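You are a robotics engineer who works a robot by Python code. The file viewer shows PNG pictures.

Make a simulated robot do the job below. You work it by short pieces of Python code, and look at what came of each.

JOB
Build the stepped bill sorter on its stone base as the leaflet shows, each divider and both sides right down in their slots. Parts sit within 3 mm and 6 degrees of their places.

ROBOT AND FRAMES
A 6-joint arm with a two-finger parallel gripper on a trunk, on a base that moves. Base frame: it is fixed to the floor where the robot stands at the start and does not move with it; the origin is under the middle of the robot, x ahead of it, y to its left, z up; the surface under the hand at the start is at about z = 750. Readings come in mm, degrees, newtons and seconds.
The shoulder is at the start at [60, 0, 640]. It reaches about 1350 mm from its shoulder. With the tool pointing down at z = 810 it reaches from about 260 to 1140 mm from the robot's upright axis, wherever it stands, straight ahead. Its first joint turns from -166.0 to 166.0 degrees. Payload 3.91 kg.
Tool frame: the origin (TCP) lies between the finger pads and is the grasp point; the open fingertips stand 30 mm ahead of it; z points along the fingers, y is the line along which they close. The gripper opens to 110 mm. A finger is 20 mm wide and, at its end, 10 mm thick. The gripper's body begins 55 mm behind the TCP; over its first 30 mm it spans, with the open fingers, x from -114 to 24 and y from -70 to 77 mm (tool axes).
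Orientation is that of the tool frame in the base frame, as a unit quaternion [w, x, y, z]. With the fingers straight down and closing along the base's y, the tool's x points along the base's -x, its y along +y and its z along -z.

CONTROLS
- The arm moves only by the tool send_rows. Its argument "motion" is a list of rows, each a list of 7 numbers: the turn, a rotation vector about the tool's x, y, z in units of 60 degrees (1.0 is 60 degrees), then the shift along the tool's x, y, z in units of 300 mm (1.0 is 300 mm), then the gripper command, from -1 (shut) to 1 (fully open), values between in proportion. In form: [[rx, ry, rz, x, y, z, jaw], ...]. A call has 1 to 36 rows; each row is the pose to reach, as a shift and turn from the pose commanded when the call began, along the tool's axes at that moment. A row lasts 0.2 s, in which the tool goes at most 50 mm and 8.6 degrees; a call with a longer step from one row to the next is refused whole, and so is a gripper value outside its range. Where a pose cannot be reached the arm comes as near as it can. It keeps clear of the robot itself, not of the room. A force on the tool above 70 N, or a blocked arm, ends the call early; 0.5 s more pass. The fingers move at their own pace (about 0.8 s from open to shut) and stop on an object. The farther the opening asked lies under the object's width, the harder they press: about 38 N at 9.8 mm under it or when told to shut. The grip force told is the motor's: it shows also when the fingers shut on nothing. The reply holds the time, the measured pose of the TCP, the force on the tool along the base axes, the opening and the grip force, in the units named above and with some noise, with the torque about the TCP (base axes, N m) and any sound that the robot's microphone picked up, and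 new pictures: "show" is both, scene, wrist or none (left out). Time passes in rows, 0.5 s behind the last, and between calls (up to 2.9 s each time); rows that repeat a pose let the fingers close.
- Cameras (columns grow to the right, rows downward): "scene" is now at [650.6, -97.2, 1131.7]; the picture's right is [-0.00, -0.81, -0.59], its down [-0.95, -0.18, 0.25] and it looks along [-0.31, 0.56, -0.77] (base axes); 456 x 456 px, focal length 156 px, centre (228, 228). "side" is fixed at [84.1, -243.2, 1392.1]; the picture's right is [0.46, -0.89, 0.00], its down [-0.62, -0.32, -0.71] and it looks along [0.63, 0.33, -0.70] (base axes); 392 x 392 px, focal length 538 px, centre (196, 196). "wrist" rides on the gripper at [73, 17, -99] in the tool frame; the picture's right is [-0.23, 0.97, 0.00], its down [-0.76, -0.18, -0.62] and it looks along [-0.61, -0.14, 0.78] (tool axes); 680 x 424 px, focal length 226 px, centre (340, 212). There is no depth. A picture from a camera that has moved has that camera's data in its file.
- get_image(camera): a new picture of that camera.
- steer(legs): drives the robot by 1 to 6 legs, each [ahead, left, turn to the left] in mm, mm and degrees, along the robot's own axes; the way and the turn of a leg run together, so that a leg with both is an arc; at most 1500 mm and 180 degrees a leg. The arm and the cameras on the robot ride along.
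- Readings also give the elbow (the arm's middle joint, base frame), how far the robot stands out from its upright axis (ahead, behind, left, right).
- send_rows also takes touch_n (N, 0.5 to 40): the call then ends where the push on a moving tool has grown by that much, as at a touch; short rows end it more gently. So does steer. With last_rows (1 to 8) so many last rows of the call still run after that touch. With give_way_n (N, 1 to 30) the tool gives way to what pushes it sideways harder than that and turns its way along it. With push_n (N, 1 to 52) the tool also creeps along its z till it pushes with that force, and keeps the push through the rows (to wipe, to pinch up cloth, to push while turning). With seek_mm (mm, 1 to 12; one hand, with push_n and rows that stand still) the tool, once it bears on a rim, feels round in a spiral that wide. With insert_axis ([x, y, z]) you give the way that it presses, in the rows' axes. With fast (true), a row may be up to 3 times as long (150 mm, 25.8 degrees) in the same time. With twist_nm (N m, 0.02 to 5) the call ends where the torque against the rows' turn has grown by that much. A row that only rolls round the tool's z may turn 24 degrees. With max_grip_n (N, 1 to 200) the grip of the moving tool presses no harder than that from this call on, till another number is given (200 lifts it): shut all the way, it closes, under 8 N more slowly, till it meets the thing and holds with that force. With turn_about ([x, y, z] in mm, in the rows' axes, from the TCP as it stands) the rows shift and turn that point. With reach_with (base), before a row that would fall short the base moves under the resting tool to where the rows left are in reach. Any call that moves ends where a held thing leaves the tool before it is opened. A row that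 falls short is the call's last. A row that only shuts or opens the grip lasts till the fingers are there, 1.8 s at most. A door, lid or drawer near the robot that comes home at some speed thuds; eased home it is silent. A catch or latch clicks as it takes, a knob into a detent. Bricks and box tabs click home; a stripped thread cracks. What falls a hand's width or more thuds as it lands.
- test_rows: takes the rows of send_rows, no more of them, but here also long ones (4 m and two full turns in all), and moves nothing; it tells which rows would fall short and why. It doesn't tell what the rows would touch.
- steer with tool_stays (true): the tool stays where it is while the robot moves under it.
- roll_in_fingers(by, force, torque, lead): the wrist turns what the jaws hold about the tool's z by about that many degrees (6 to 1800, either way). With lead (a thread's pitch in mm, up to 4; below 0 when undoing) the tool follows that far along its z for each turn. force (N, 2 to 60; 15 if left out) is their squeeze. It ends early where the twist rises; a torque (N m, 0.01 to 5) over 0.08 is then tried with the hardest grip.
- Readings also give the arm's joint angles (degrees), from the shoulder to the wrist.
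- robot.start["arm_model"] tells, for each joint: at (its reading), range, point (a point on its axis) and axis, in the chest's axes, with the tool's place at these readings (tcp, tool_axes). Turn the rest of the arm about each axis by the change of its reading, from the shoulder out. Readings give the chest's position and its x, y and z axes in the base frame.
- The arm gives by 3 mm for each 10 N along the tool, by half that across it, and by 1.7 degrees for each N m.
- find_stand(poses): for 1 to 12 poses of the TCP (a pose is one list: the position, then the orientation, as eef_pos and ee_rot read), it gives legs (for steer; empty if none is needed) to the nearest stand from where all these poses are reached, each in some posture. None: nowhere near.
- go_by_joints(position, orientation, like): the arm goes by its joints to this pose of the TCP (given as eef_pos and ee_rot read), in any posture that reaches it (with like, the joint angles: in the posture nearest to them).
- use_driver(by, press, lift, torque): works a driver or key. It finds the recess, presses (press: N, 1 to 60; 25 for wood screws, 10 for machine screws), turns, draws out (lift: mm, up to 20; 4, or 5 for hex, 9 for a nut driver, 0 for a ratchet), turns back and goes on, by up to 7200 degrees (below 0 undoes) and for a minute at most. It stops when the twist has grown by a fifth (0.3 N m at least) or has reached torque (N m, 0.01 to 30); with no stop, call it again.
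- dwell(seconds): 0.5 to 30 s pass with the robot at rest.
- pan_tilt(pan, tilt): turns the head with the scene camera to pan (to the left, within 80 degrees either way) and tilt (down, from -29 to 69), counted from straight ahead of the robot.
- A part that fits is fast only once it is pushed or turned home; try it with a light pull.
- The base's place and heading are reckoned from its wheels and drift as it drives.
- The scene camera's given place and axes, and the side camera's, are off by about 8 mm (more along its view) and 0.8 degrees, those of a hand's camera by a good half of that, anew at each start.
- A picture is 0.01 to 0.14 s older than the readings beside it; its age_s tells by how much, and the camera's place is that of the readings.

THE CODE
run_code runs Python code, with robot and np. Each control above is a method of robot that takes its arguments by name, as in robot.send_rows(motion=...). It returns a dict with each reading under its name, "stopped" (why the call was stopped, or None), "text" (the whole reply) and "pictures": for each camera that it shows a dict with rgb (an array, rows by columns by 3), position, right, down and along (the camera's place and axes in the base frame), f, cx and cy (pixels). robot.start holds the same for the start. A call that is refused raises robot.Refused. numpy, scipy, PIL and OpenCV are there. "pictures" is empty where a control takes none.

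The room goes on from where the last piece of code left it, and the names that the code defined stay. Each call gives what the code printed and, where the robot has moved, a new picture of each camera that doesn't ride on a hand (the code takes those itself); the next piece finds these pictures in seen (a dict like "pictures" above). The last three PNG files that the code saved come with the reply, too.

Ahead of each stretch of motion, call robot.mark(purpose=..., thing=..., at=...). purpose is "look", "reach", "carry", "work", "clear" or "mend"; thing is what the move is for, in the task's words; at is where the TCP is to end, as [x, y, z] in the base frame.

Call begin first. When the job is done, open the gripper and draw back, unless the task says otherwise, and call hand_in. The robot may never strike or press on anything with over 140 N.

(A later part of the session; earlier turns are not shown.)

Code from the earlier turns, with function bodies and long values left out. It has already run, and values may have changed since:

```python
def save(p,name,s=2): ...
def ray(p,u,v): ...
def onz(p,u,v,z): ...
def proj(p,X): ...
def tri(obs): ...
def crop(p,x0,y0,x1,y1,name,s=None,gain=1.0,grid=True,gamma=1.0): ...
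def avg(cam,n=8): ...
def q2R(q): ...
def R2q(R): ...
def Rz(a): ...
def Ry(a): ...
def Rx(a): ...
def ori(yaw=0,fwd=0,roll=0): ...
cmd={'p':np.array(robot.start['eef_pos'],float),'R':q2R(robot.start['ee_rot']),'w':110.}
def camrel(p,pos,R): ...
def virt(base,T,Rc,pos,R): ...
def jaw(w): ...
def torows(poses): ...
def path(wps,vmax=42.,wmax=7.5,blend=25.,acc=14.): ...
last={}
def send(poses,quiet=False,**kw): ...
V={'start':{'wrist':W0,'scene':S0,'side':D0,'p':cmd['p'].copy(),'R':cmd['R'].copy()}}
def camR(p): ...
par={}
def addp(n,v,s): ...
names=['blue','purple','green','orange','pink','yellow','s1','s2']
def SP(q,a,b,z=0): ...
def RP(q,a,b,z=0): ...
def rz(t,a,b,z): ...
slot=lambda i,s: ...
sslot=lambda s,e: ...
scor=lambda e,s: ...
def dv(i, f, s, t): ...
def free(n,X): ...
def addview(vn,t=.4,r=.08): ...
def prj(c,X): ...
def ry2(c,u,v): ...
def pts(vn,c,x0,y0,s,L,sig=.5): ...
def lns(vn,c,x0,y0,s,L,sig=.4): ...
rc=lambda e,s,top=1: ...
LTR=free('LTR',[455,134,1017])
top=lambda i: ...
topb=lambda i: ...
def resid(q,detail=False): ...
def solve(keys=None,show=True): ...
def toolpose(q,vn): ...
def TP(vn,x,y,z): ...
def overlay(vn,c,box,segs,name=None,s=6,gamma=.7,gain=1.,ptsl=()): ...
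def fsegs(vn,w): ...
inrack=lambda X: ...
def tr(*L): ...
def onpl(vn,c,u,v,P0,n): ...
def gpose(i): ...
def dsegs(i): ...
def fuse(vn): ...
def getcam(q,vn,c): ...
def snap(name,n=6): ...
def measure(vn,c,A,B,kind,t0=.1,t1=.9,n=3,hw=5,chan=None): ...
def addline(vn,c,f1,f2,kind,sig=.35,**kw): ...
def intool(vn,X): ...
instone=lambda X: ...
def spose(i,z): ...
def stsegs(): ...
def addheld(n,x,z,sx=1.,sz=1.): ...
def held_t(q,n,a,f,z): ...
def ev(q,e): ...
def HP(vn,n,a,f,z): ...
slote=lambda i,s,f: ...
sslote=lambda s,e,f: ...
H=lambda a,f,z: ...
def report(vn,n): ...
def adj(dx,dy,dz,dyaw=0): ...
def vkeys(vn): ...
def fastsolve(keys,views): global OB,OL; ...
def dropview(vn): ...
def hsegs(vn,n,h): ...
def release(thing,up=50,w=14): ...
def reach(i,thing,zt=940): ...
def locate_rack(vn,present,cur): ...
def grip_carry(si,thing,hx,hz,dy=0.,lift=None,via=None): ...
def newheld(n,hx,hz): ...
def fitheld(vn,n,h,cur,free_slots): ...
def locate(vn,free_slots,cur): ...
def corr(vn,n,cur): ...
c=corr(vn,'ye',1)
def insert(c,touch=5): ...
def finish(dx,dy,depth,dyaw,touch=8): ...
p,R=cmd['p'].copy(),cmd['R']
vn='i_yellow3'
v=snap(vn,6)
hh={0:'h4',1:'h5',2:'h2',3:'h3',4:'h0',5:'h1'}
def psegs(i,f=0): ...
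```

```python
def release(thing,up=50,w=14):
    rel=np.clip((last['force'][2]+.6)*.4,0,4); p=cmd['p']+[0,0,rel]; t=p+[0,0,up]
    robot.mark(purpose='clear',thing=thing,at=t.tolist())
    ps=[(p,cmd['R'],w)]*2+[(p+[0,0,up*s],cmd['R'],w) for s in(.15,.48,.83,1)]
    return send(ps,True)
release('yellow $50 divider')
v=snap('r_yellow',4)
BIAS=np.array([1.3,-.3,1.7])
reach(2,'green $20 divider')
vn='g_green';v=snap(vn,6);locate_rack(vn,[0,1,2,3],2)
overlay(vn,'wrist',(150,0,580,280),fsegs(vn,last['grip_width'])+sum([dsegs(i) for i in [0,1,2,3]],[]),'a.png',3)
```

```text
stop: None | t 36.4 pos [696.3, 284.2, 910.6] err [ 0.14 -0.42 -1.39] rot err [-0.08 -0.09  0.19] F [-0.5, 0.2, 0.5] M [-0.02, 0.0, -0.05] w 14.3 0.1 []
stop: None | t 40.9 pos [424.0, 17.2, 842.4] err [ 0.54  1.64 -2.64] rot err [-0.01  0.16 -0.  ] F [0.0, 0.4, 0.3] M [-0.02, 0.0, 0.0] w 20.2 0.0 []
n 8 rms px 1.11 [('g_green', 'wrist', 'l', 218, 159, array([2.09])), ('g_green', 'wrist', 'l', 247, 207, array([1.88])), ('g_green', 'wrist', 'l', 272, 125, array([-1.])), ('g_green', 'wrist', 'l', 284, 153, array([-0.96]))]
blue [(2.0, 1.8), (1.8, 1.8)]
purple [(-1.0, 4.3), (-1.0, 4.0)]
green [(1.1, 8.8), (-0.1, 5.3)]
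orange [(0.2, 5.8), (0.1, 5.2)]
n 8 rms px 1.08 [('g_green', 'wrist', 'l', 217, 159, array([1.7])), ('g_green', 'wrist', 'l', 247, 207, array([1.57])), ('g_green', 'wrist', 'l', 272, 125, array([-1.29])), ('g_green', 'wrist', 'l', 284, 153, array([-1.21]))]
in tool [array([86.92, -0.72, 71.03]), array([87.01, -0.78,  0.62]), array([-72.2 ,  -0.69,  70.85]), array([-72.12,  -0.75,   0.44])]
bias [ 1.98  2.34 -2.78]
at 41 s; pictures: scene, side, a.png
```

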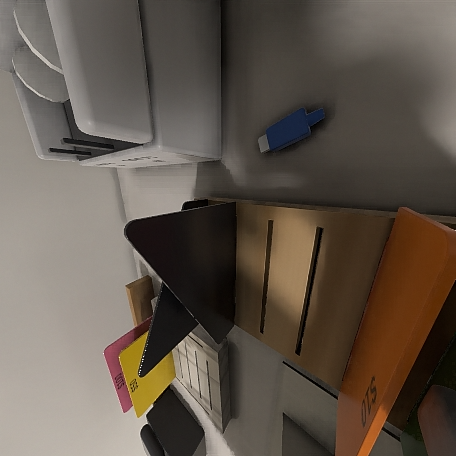

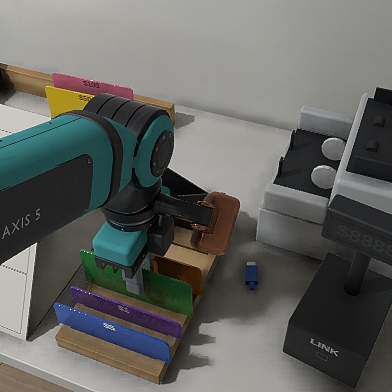

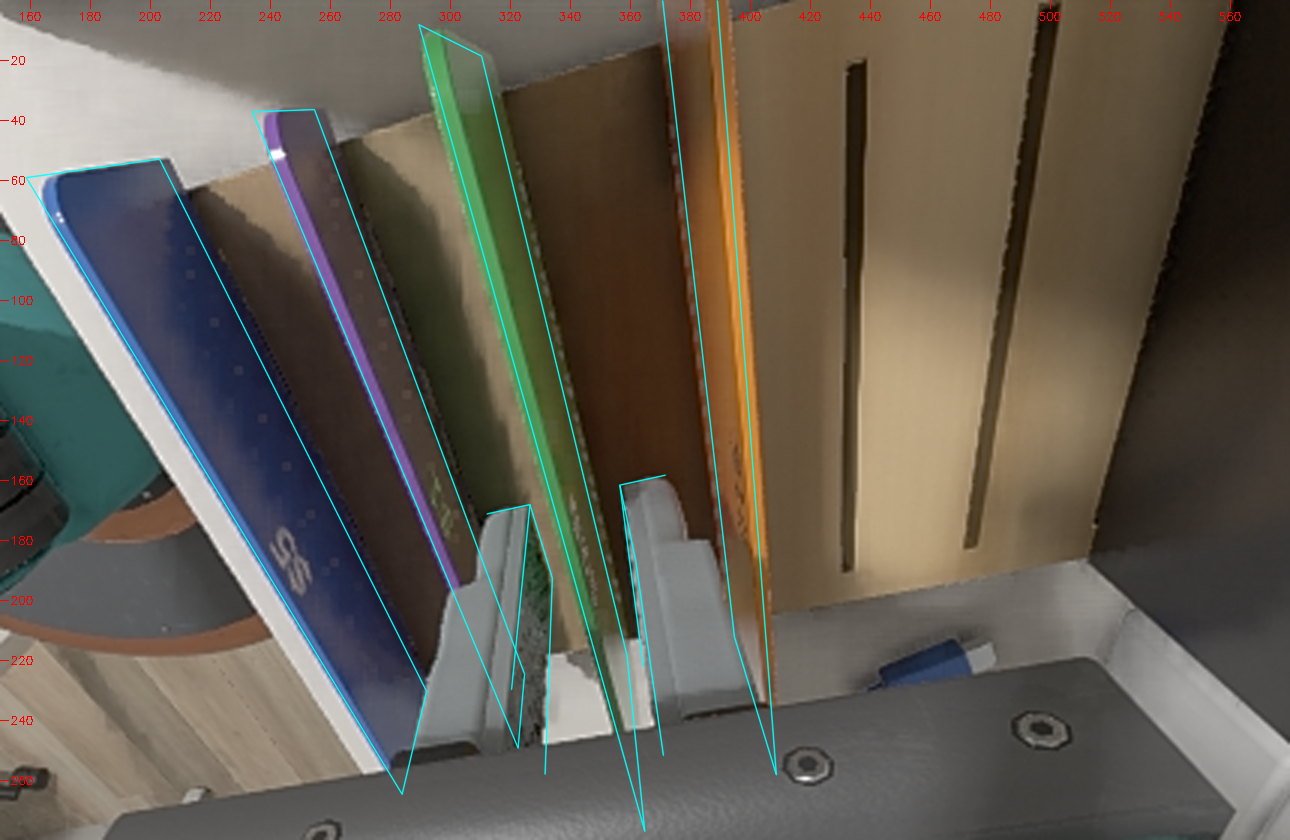

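```python
rsl=lambda i,s:(lambda q:RP(q,i*q['rp'],s*60.4))
def locate_rack(vn,present,cur,empty):
    for it in range(2):
        dropview(vn)
        for i in present:
            m=addline(vn,'wrist',dv(i,0,1,1),dv(i,0,-1,1),'bright',t0=.22,t1=.46 if abs(i-cur)<2 else .7,hw=9,n=2,sig=.4)
            if it: print(names[i],m)
        for i in empty:
            m=addline(vn,'wrist',rsl(i,1),rsl(i,-1),'dark',t0=.15,t1=.65 if abs(i-cur)<2 else .9,hw=9,n=2,sig=.25)
            if it: print('slot',i,m)
        if it: print('edge',addline(vn,'wrist',lambda q:RP(q,cur*q['rp']+5,q['rY']),lambda q:RP(q,cur*q['rp']+27,q['rY']),'edge',t0=0,t1=1,hw=4,n=1,sig=.4))
        fastsolve(vkeys(vn),[vn])
    L=[intool(vn,dv(cur,0,s,t)(par)) for s in(1,-1) for t in(0,1)]
    print('in tool',L); print('bias',toolpose(par,vn)[0]-cmd['p']); return (L[0]+L[2])/2
G=locate_rack(vn,[1,2,3],2,[4,5]);print(G)
overlay(vn,'wrist',(150,0,580,280),fsegs(vn,last['grip_width'])+sum([dsegs(i) for i in [0,1,2,3]],[]),'a.png',3)
```

```text
n 10 rms px 0.55 [('g_green', 'wrist', 'l', 323, 132, array([1.59]))]
purple [(-0.4, 4.3), (-0.4, 4.0)]
green [(1.3, 8.5), (0.2, 5.3)]
orange [(0.0, 5.8), (-0.1, 5.2)]
slot 4 [(-0.3, 5.5), (-0.1, 4.7)]
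slot 5 [(0.0, 6.2), (0.2, 5.3)]
edge [(0.8, 20.2)]
n 11 rms px 0.44 [('g_green', 'wrist', 'l', 323, 131, array([1.29]))]
in tool [array([86.59, -0.48, 72.12]), array([86.69, -0.63,  1.71]), array([-72.53,  -0.48,  71.9 ]), array([-72.44,  -0.62,   1.49])]
bias [ 1.82  2.64 -1.72]
[ 7.03 -0.48 72.01]
at 41 s; pictures: a.png
```

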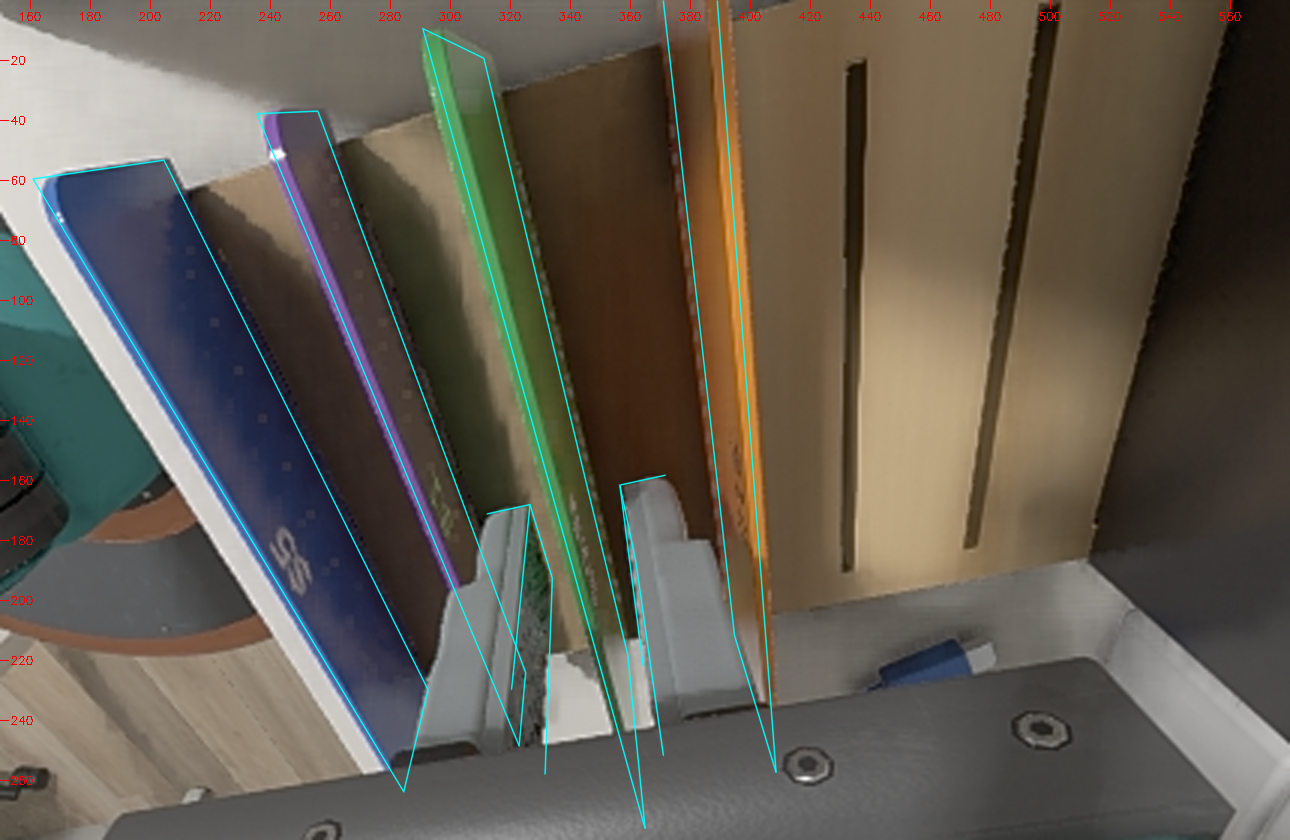

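```python
dropview('g_green')
def via(zt,Rh): return [(np.r_[cmd['p'][:2],zt-30],cmd['R'],0),(np.r_[RP(par,180,-8)[:2],zt],cmd['R'],0)]
SB=np.array([0.8,1.2,-1.0])
grip_carry(2,'green $20 divider',7.0,72,dy=-.6,via=via)
vn='h_green';v=snap(vn,8)
def newheld(n,hx,hz):
    addheld(n,hx,hz,.7,.7)
    for k,s in[('_y',.15),('_rx',.12),('_rz',.1)]: addp(n+k,(par['pk'+k]+par['ye'+k])/2,s)
newheld('gr',7.0,72);fitheld(vn,'gr','h2',2,range(3,6));c=corr(vn,'gr',2);print(np.array(c))
```

```text
stop: None | t 41.7 pos [423.8, 17.1, 844.0] err [ 0.94  1.6  -1.04] rot err [ 0.17 -0.15 -0.17] F [2.4, -0.9, 0.7] M [0.01, -0.14, 0.03] w 2.2 38.3 []
20
stop: None | t 46.8 pos [669.3, 285.4, 868.1] err [ 0.16  1.03 -1.4 ] rot err [-0.01  0.16  0.08] F [0.7, -0.6, -1.4] M [0.03, -0.01, 0.0] w 2.0 38.3 []
n 9 rms px 0.04 []
sc [(0.0, 67.1)]
n 11 rms px 0.06 []
tab wr [(-0.6, 81.0), (-0.4, 64.4)]
end wr [(0.8, 113.7)]
top wr [(0.5, 79.8), (0.3, 81.7)]
n 16 rms px 0.13 []
{'gr_x': 7.11, 'gr_y': 0.3, 'gr_z': 71.74, 'gr_rx': 0.16, 'gr_ry': 0.27, 'gr_rz': 0.03}
tl tab bottom in stone frame [13.13 60.53  5.87]
-tl tab bottom in stone frame [ 13.34 -59.06   5.27]
top [13.83  0.35 82.28] tool [669.47 285.68 868.76] cmd [669.14 284.37 869.5 ] fused [669.57 285.56 868.8 ]
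target 13.484171228680015
[ 0.1  -0.74  5.57 -0.1 ]
at 47 s; pictures: scene, side, a.png, b.png
```

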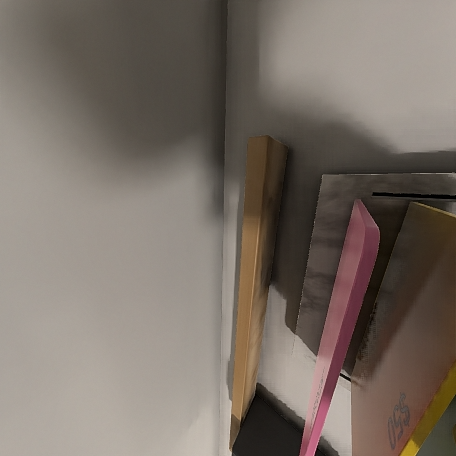

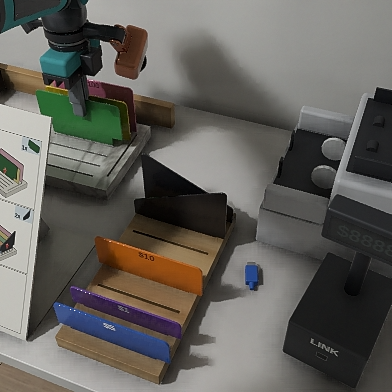

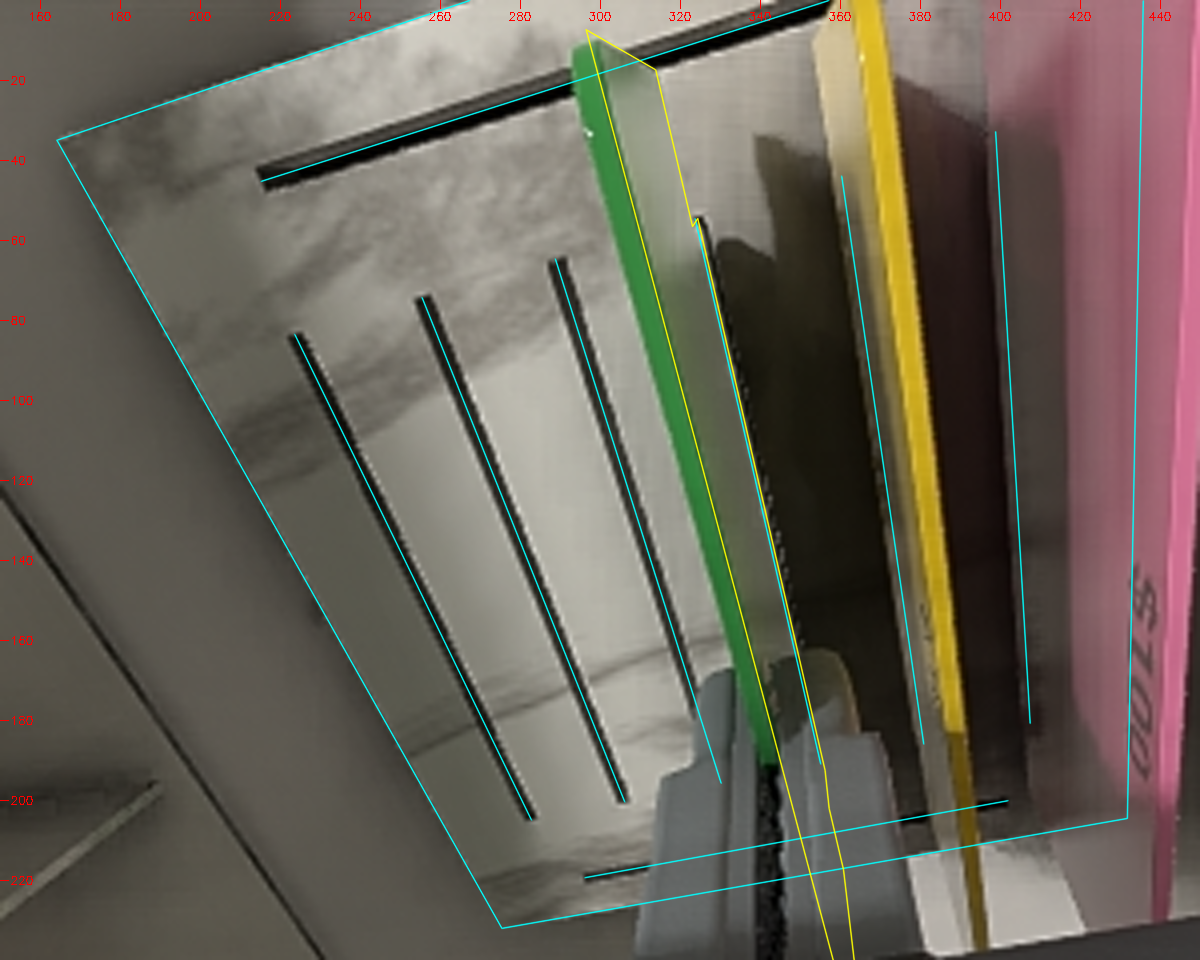

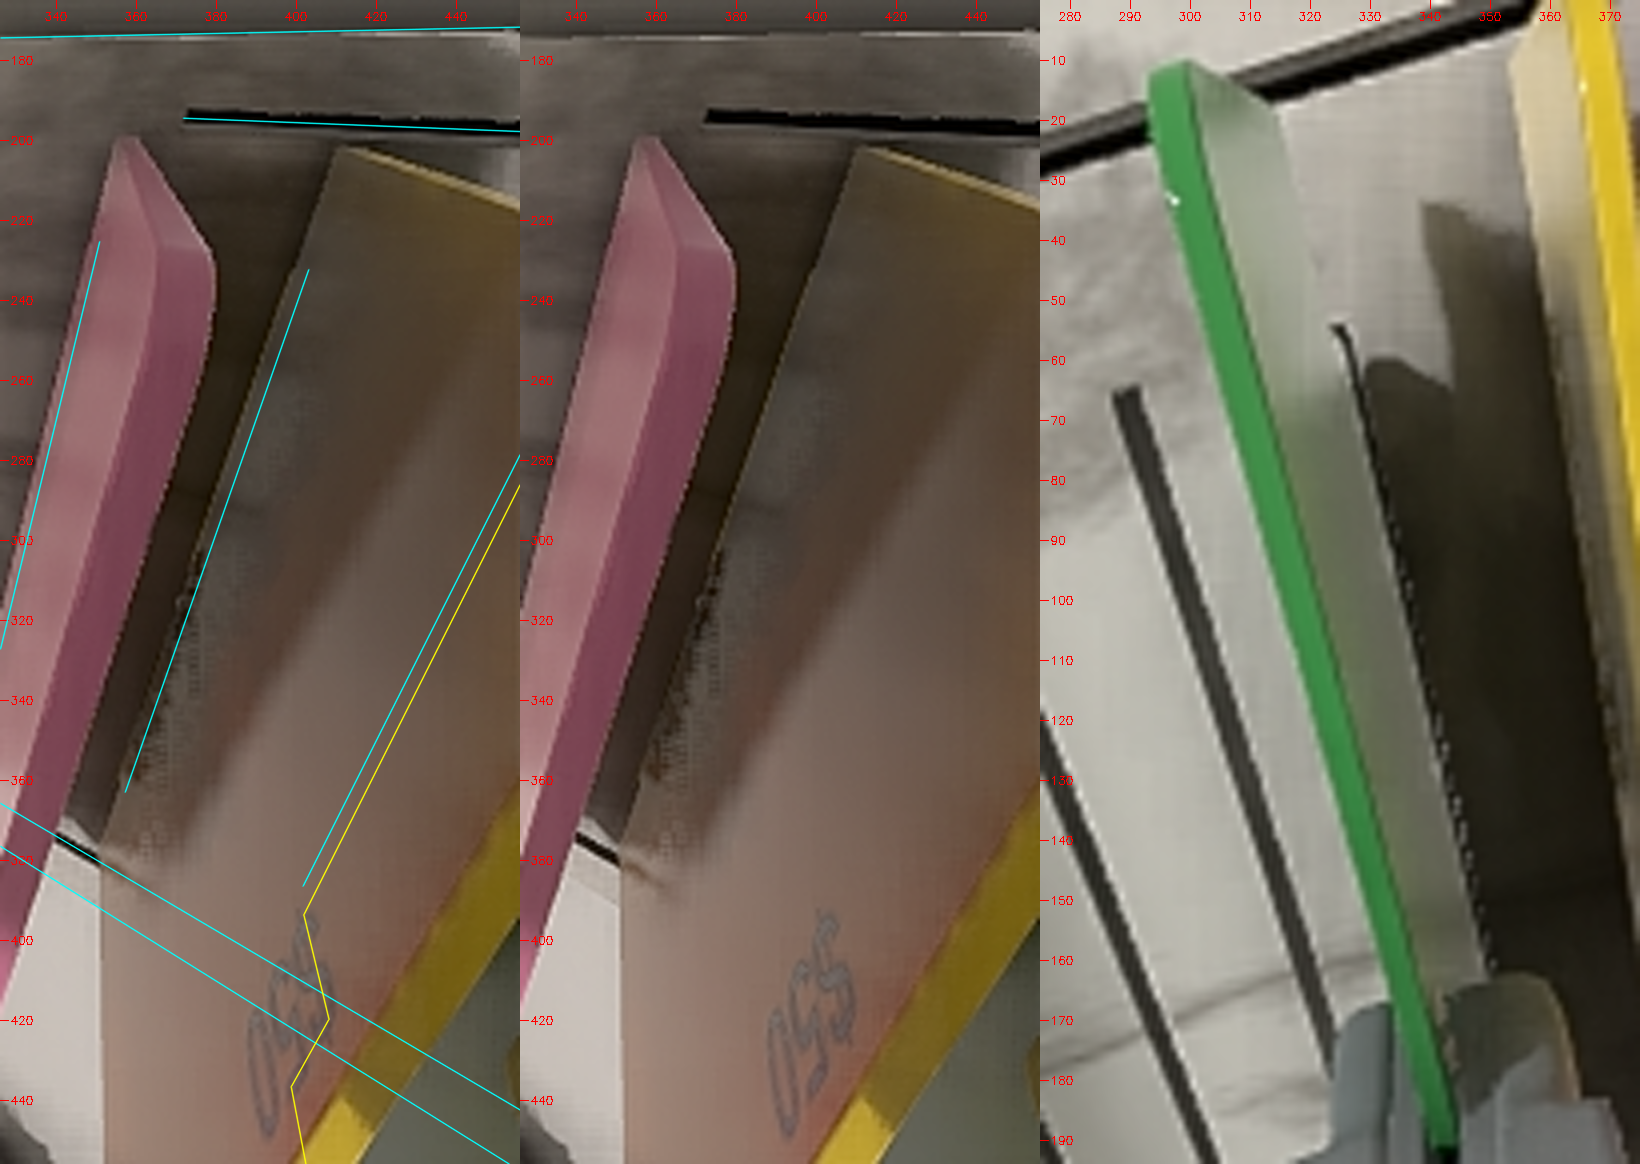

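```python
def insert(c,touch=9):
    dx,dy,hgt,dyaw=c
    p,R=adj(dx,dy,0,dyaw); z0=last['eef_pos'][2]
    ds=[max(hgt-3,.3),max(hgt-1.2,.6)]+[hgt+d for d in[0.3,2,4,7.5,11.5,15,17.5,19.5,21.5]]
    r=send([(p+[0,0,-d],R,0) for d in ds],True,touch_n=touch)
    sunk=z0-r['eef_pos'][2]
    if r['stopped']: cmd['R']=R; cmd['p']=np.r_[p[:2],r['eef_pos'][2]-max(0,r['force'][2]+.6)*.3]
    print('depth in slot',sunk-hgt); return sunk-hgt
insert((.2,-.45,5.6,-.05))
vn='i_green';v=snap(vn,6);locate(vn,range(3,6),2);report(vn,'gr');dropview(vn)
overlay(vn,'wrist',(150,0,450,240),stsegs()+hsegs(vn,'gr','h2'),'a.png',3,gamma=1)
overlay(vn,'side',(25,55,165,170),psegs(2,1),'b.png',7)
```

```text
stop: stopped in row 11: the force on the tool changed by as much as was asked; the commanded pose now lies on the row's line, as far along as the tool got | t 49.6 pos [669.2, 284.5, 846.7] err [-0.2   0.55  4.3 ] rot err [0.06 0.25 0.13] F [-0.1, 2.5, 1.7] M [0.06, -0.03, -0.04] w 2.0 37.8 []
depth in slot 15.799999999999978
n 8 rms px 0.03 []
sc [(-0.1, 62.9)]
n 10 rms px 0.05 []
tl tab bottom in stone frame [ 13.36  59.69 -15.45]
-tl tab bottom in stone frame [ 13.49 -59.89 -16.28]
top [14.03 -0.63 60.84] tool [669.8  284.71 847.31] cmd [669.4  283.95 846.01] fused [669.93 284.73 847.24]
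at 50 s; pictures: scene, side, a.png, b.png
```

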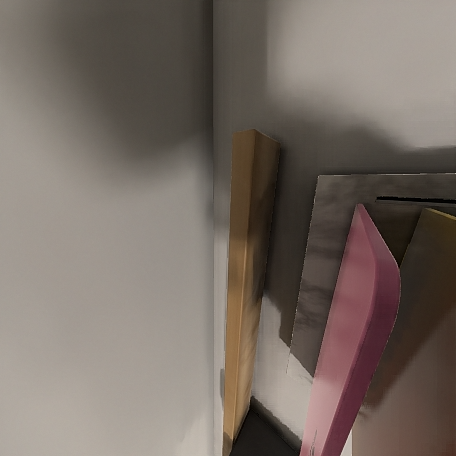

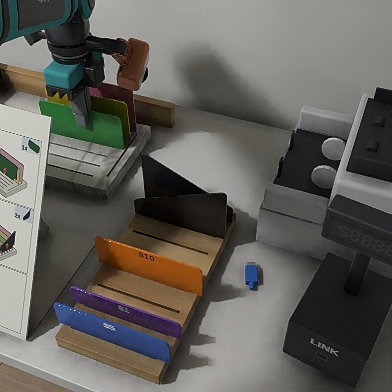

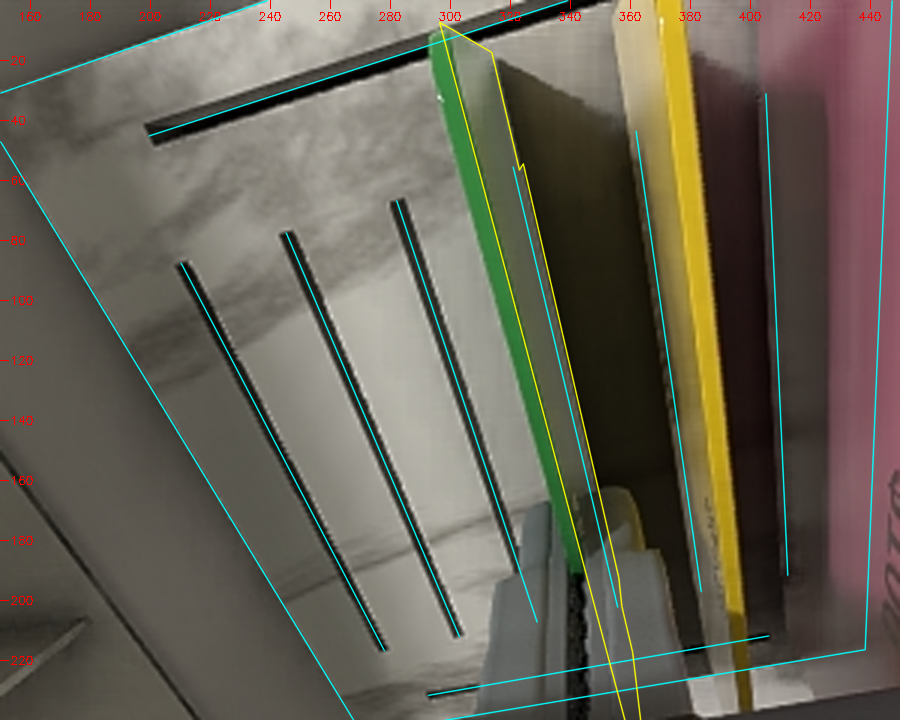

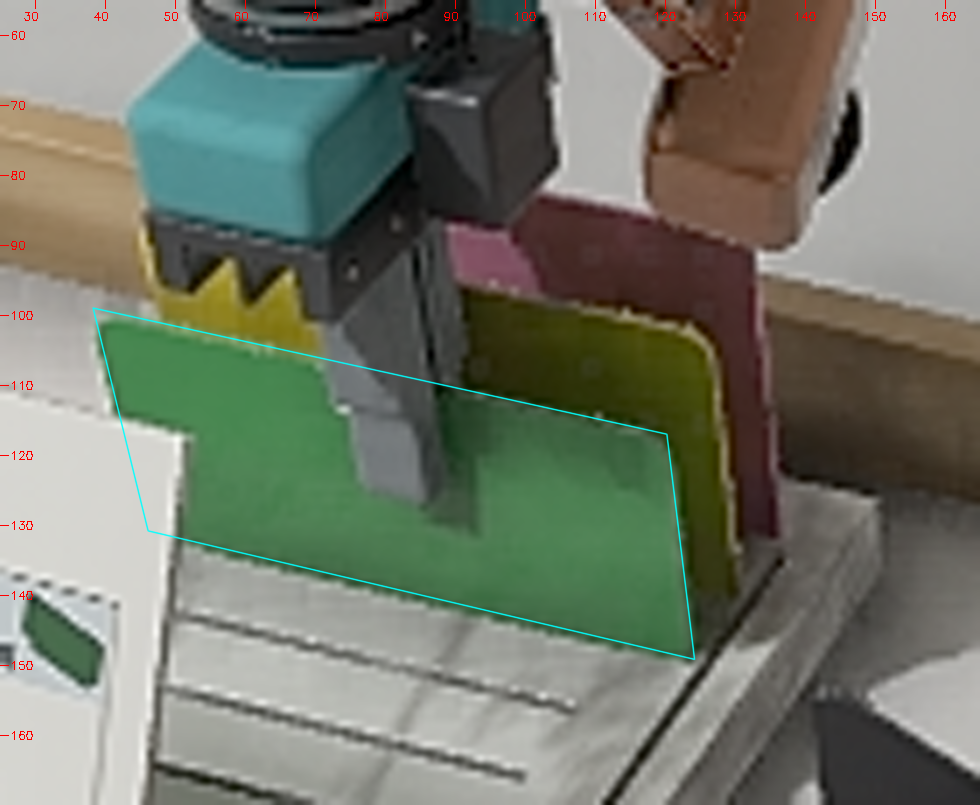

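```python
release('green $20 divider',up=55,w=13)
v=snap('r_green',4)
BIAS=np.array([1.3,.8,0.3])
reach(3,'orange $10 divider')
vn='g_orange';v=snap(vn,6);G=locate_rack(vn,[1,3],3,[2,4,5]);print(G)
overlay(vn,'wrist',(100,0,530,280),fsegs(vn,last['grip_width'])+sum([dsegs(i) for i in [0,1,3]],[]),'a.png',3)
```

```text
stop: None | t 51.6 pos [669.7, 283.7, 902.7] err [ 0.3  -0.25  0.77] rot err [-0.01  0.16  0.13] F [0.5, 0.2, 0.1] M [0.01, 0.02, 0.01] w 12.9 0.0 []
stop: None | t 56.0 pos [461.3, 18.8, 836.1] err [1.93 0.72 1.41] rot err [ 0.09 -0.08  0.08] F [-0.5, 0.5, -0.2] M [0.0, 0.01, -0.01] w 20.2 0.0 []
n 10 rms px 0.13 []
purple [(-0.2, 4.0), (-0.1, 3.4)]
orange [(0.1, 5.9), (0.2, 5.4)]
slot 2 [(-0.0, 5.3), (0.0, 4.8)]
slot 4 [(-0.2, 5.8), (-0.1, 5.0)]
slot 5 [(-0.0, 6.1), (0.2, 5.1)]
edge [(0.7, 19.1)]
n 11 rms px 0.12 []
in tool [array([89.48, -0.74, 66.73]), array([89.56, -0.54,  8.07]), array([-69.64,  -1.02,  66.53]), array([-69.57,  -0.82,   7.88])]
bias [2.13 0.88 3.26]
[ 9.92 -0.88 66.63]
at 56 s; pictures: scene, side, a.png
```

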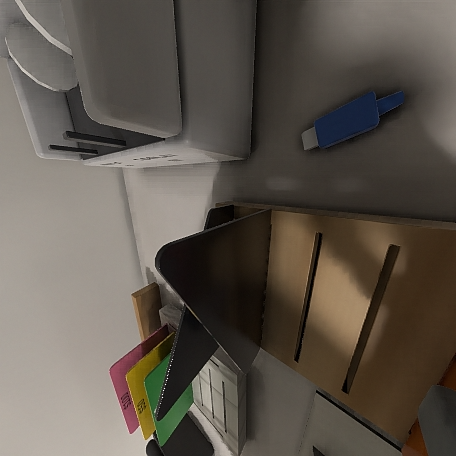

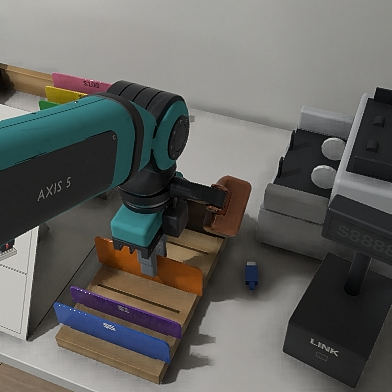

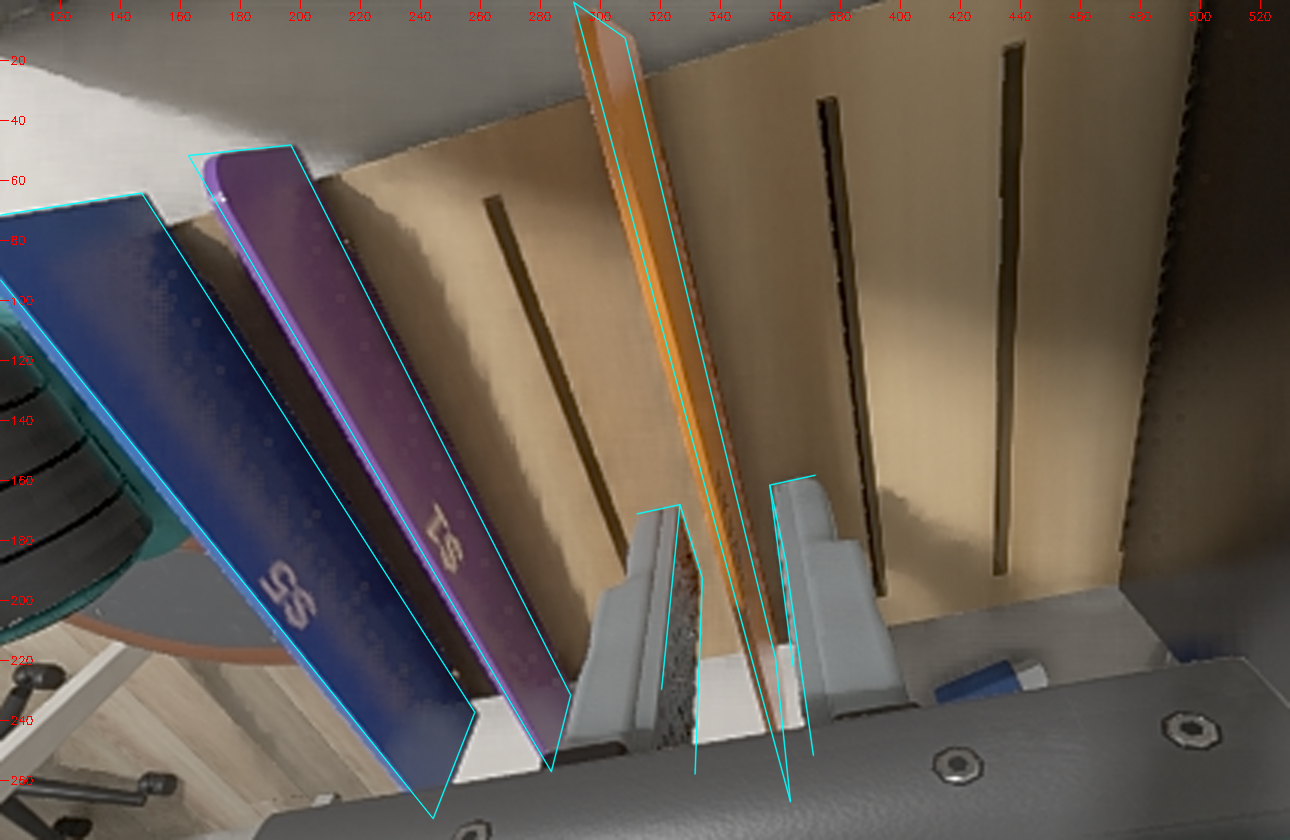

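```python
dropview('g_orange')
def forearm_gap(tcp):
    Wc=np.array(tcp)+[0,0,205]; S=np.array([60,0,640.]); d=Wc-S; r=np.hypot(*d[:2]); L=np.hypot(r,d[2]); a,b=594.6,549.
    th=np.arctan2(d[2],r)+np.arccos((a*a+L*L-b*b)/(2*a*L)); e=np.array([a*np.cos(th),a*np.sin(th)])
    ph=np.arctan2(e[1]-d[2],r-e[0])+np.radians(4.8); u=np.r_[-d[:2]/r*np.cos(ph),np.sin(ph)]
    A=LTR(par); Ls=A+np.linspace(0,450,200)[:,None]*rz(5.8,0,1,0); F=Wc+np.linspace(0,500,200)[:,None]*u
    return np.linalg.norm(Ls[:,None]-F[None],axis=2).min()
print([round(forearm_gap(t)) for t in [SP(par,-13.5,-10,66),SP(par,-40.5,-10,51),SP(par,-67.4,-10,39),SP(par,0,83,72),SP(par,0,-83,72)]])
SB=np.array([0.8,1.0,-0.3])
grip_carry(3,'orange $10 divider',9.9,66.3,dy=-.8,via=via)
vn='h_orange';v=snap(vn,8)
def newheld(n,hx,hz):
    addheld(n,hx,hz,.7,.7)
    for k,s in[('_y',.15),('_rx',.12),('_rz',.1)]: addp(n+k,(par['gr'+k]+par['ye'+k])/2,s)
newheld('or',9.9,66.3);fitheld(vn,'or','h3',3,range(4,6));c=corr(vn,'or',3);print(np.array(c))
```

```text
[112, 93, 74, 120, 120]
stop: None | t 57.0 pos [459.2, 18.4, 836.8] err [0.63 0.4  2.11] rot err [ 0.09 -0.08  0.08] F [1.2, 1.5, 0.7] M [0.0, -0.04, -0.01] w 1.7 38.5 []
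19
stop: None | t 61.2 pos [642.9, 279.2, 862.8] err [ 0.09  1.16 -0.3 ] rot err [0.08 0.09 0.08] F [-0.5, -0.3, -0.9] M [0.01, -0.07, 0.01] w 1.7 37.9 []
n 6 rms px 0.41 []
sc [(0.5, 47.3)]
n 7 rms px 0.44 [('h_orange', 'wrist', 'l', 258, 27, array([1.04]))]
tab wr [(-0.1, 58.9), (0.1, 39.4)]
end wr [(0.1, 69.2)]
top wr [(0.3, 43.7), (0.3, 55.4)]
n 12 rms px 0.34 [('h_orange', 'wrist', 'l', 258, 27, array([1.04]))]
{'or_x': 9.91, 'or_y': 0.26, 'or_z': 66.1, 'or_rx': 0.18, 'or_ry': 0.11, 'or_rz': 0.02}
tl tab bottom in stone frame [-13.81  60.76   6.33]
-tl tab bottom in stone frame [-13.55 -58.83   5.81]
top [-13.33   0.63  82.78] tool [642.88 279.55 863.62] cmd [642.81 278.04 863.1 ] fused [642.71 279.49 863.32]
target -13.484171228680015
[ 0.05 -0.97  6.07 -0.12]
at 61 s; pictures: scene, side, a.png, b.png
```

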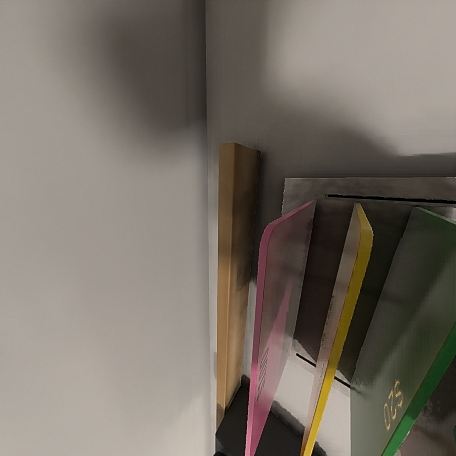

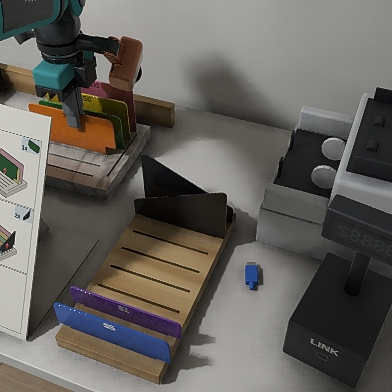

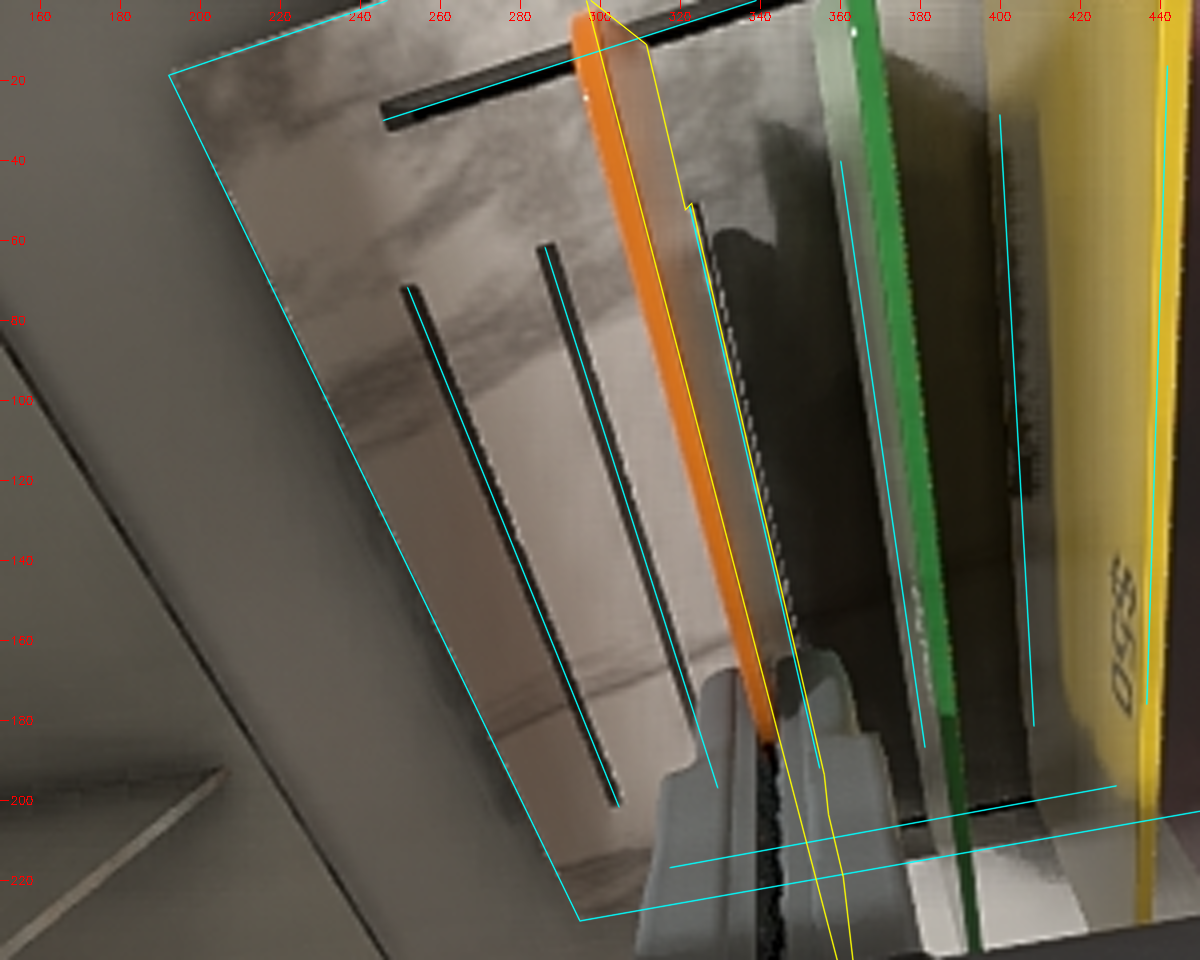

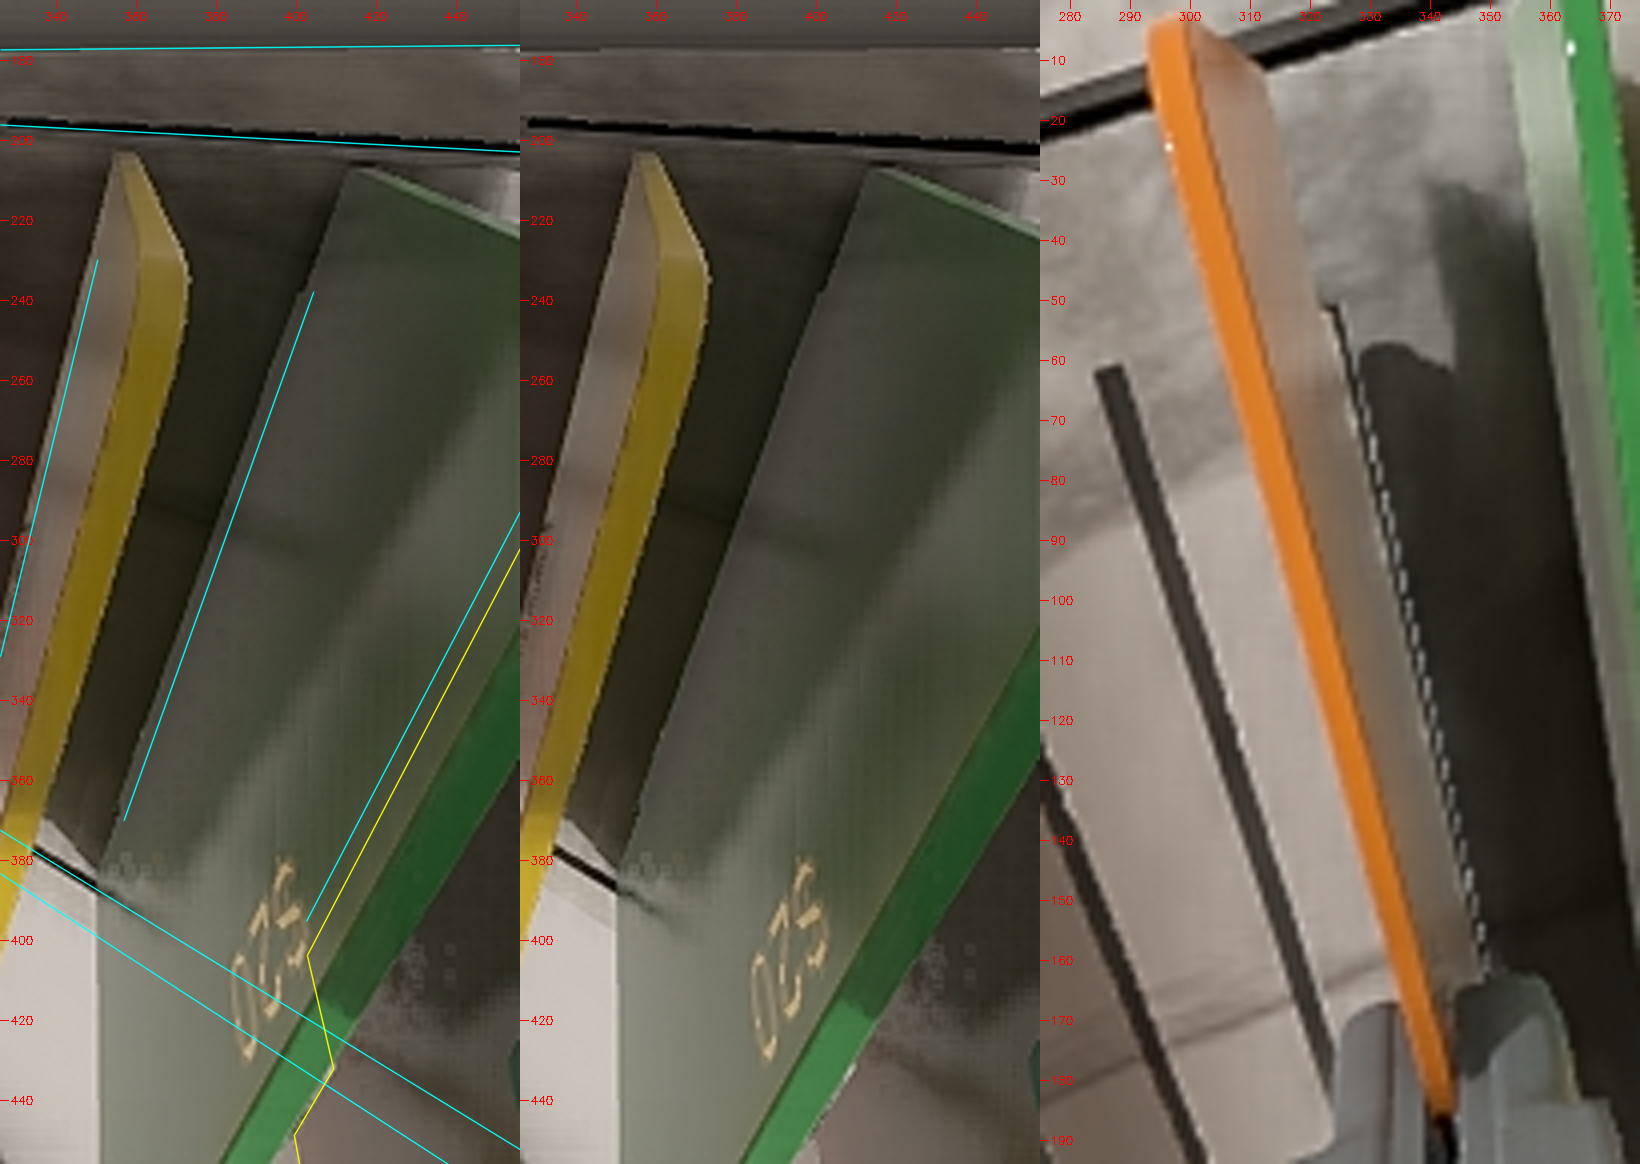

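```python
dropview('h_orange')
def locate(vn,free_slots,cur):
    SPf=lambda a,b:(lambda q:SP(q,a,b))
    xc=(2.5-cur)*par['sp']; so,w2=par['so'],par['ssw']/2
    for it in range(3):
        dropview(vn); hw=[2.6,2,1.8][it]
        for i in free_slots: addline(vn,'wrist',slot(i,1),slot(i,-1),'dark',hw=7,t0=.05,t1=.7,n=2,sig=.15)
        addline(vn,'scene',sslot(-1,1),SPf(max(xc+30,-50),-so),'dark',hw=5,t0=.05,t1=1,n=2,sig=.4)
        addline(vn,'wrist',scor(-1,1),scor(-1,-1),'edge',hw=hw+1,t0=.2,t1=.8,n=2,sig=.5)
        for f in(1,-1):
            if cur<=3: addline(vn,'wrist',SPf(-58,so+f*w2),SPf(xc-20,so+f*w2),'edge',hw=hw,t0=0,t1=1,n=1,sig=.25)
            addline(vn,'wrist',SPf(max(xc+7,-58),so+f*w2),SPf(xc+18,so+f*w2),'edge',hw=hw,t0=0,t1=1,n=1,sig=.25)
        if it==2: fastsolve(vkeys(vn),[vn])
        else:
            import io,contextlib
            with contextlib.redirect_stdout(io.StringIO()): fastsolve(vkeys(vn),[vn])
locate(vn,range(4,6),3);c=corr(vn,'or',3);print(np.array(c));dropview(vn)
insert((.15,-.45,6.1,-.05))
vn='i_orange';v=snap(vn,6);locate(vn,range(4,6),3);report(vn,'or');dropview(vn)
overlay(vn,'wrist',(150,0,450,240),stsegs()+hsegs(vn,'or','h3'),'a.png',3,gamma=1)
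overlay(vn,'side',(15,55,165,180),psegs(3,1),'b.png',7)
```

```text
n 11 rms px 0.34 []
[ 0.01 -0.81  6.07 -0.26]
stop: stopped in row 11: the force on the tool changed by as much as was asked; the commanded pose now lies on the row's line, as far along as the tool got | t 64.2 pos [643.6, 278.5, 840.9] err [0.58 0.88 5.4 ] rot err [ 0.08  0.09 -0.03] F [-1.2, 0.0, 2.3] M [0.0, 0.06, -0.02] w 1.7 37.7 []
depth in slot 15.799999999999978
n 10 rms px 0.53 [('i_orange', 'scene', 'l', 347, 201, array([-1.05])), ('i_orange', 'scene', 'l', 397, 204, array([-1.25]))]
tl tab bottom in stone frame [-13.12  59.84 -15.95]
-tl tab bottom in stone frame [-12.86 -59.74 -16.32]
top [-12.55  -0.18  60.57] tool [643.77 278.85 841.42] cmd [643.02 277.62 840.03] fused [644.06 278.54 841.12]
at 64 s; pictures: scene, side, a.png, b.png
```

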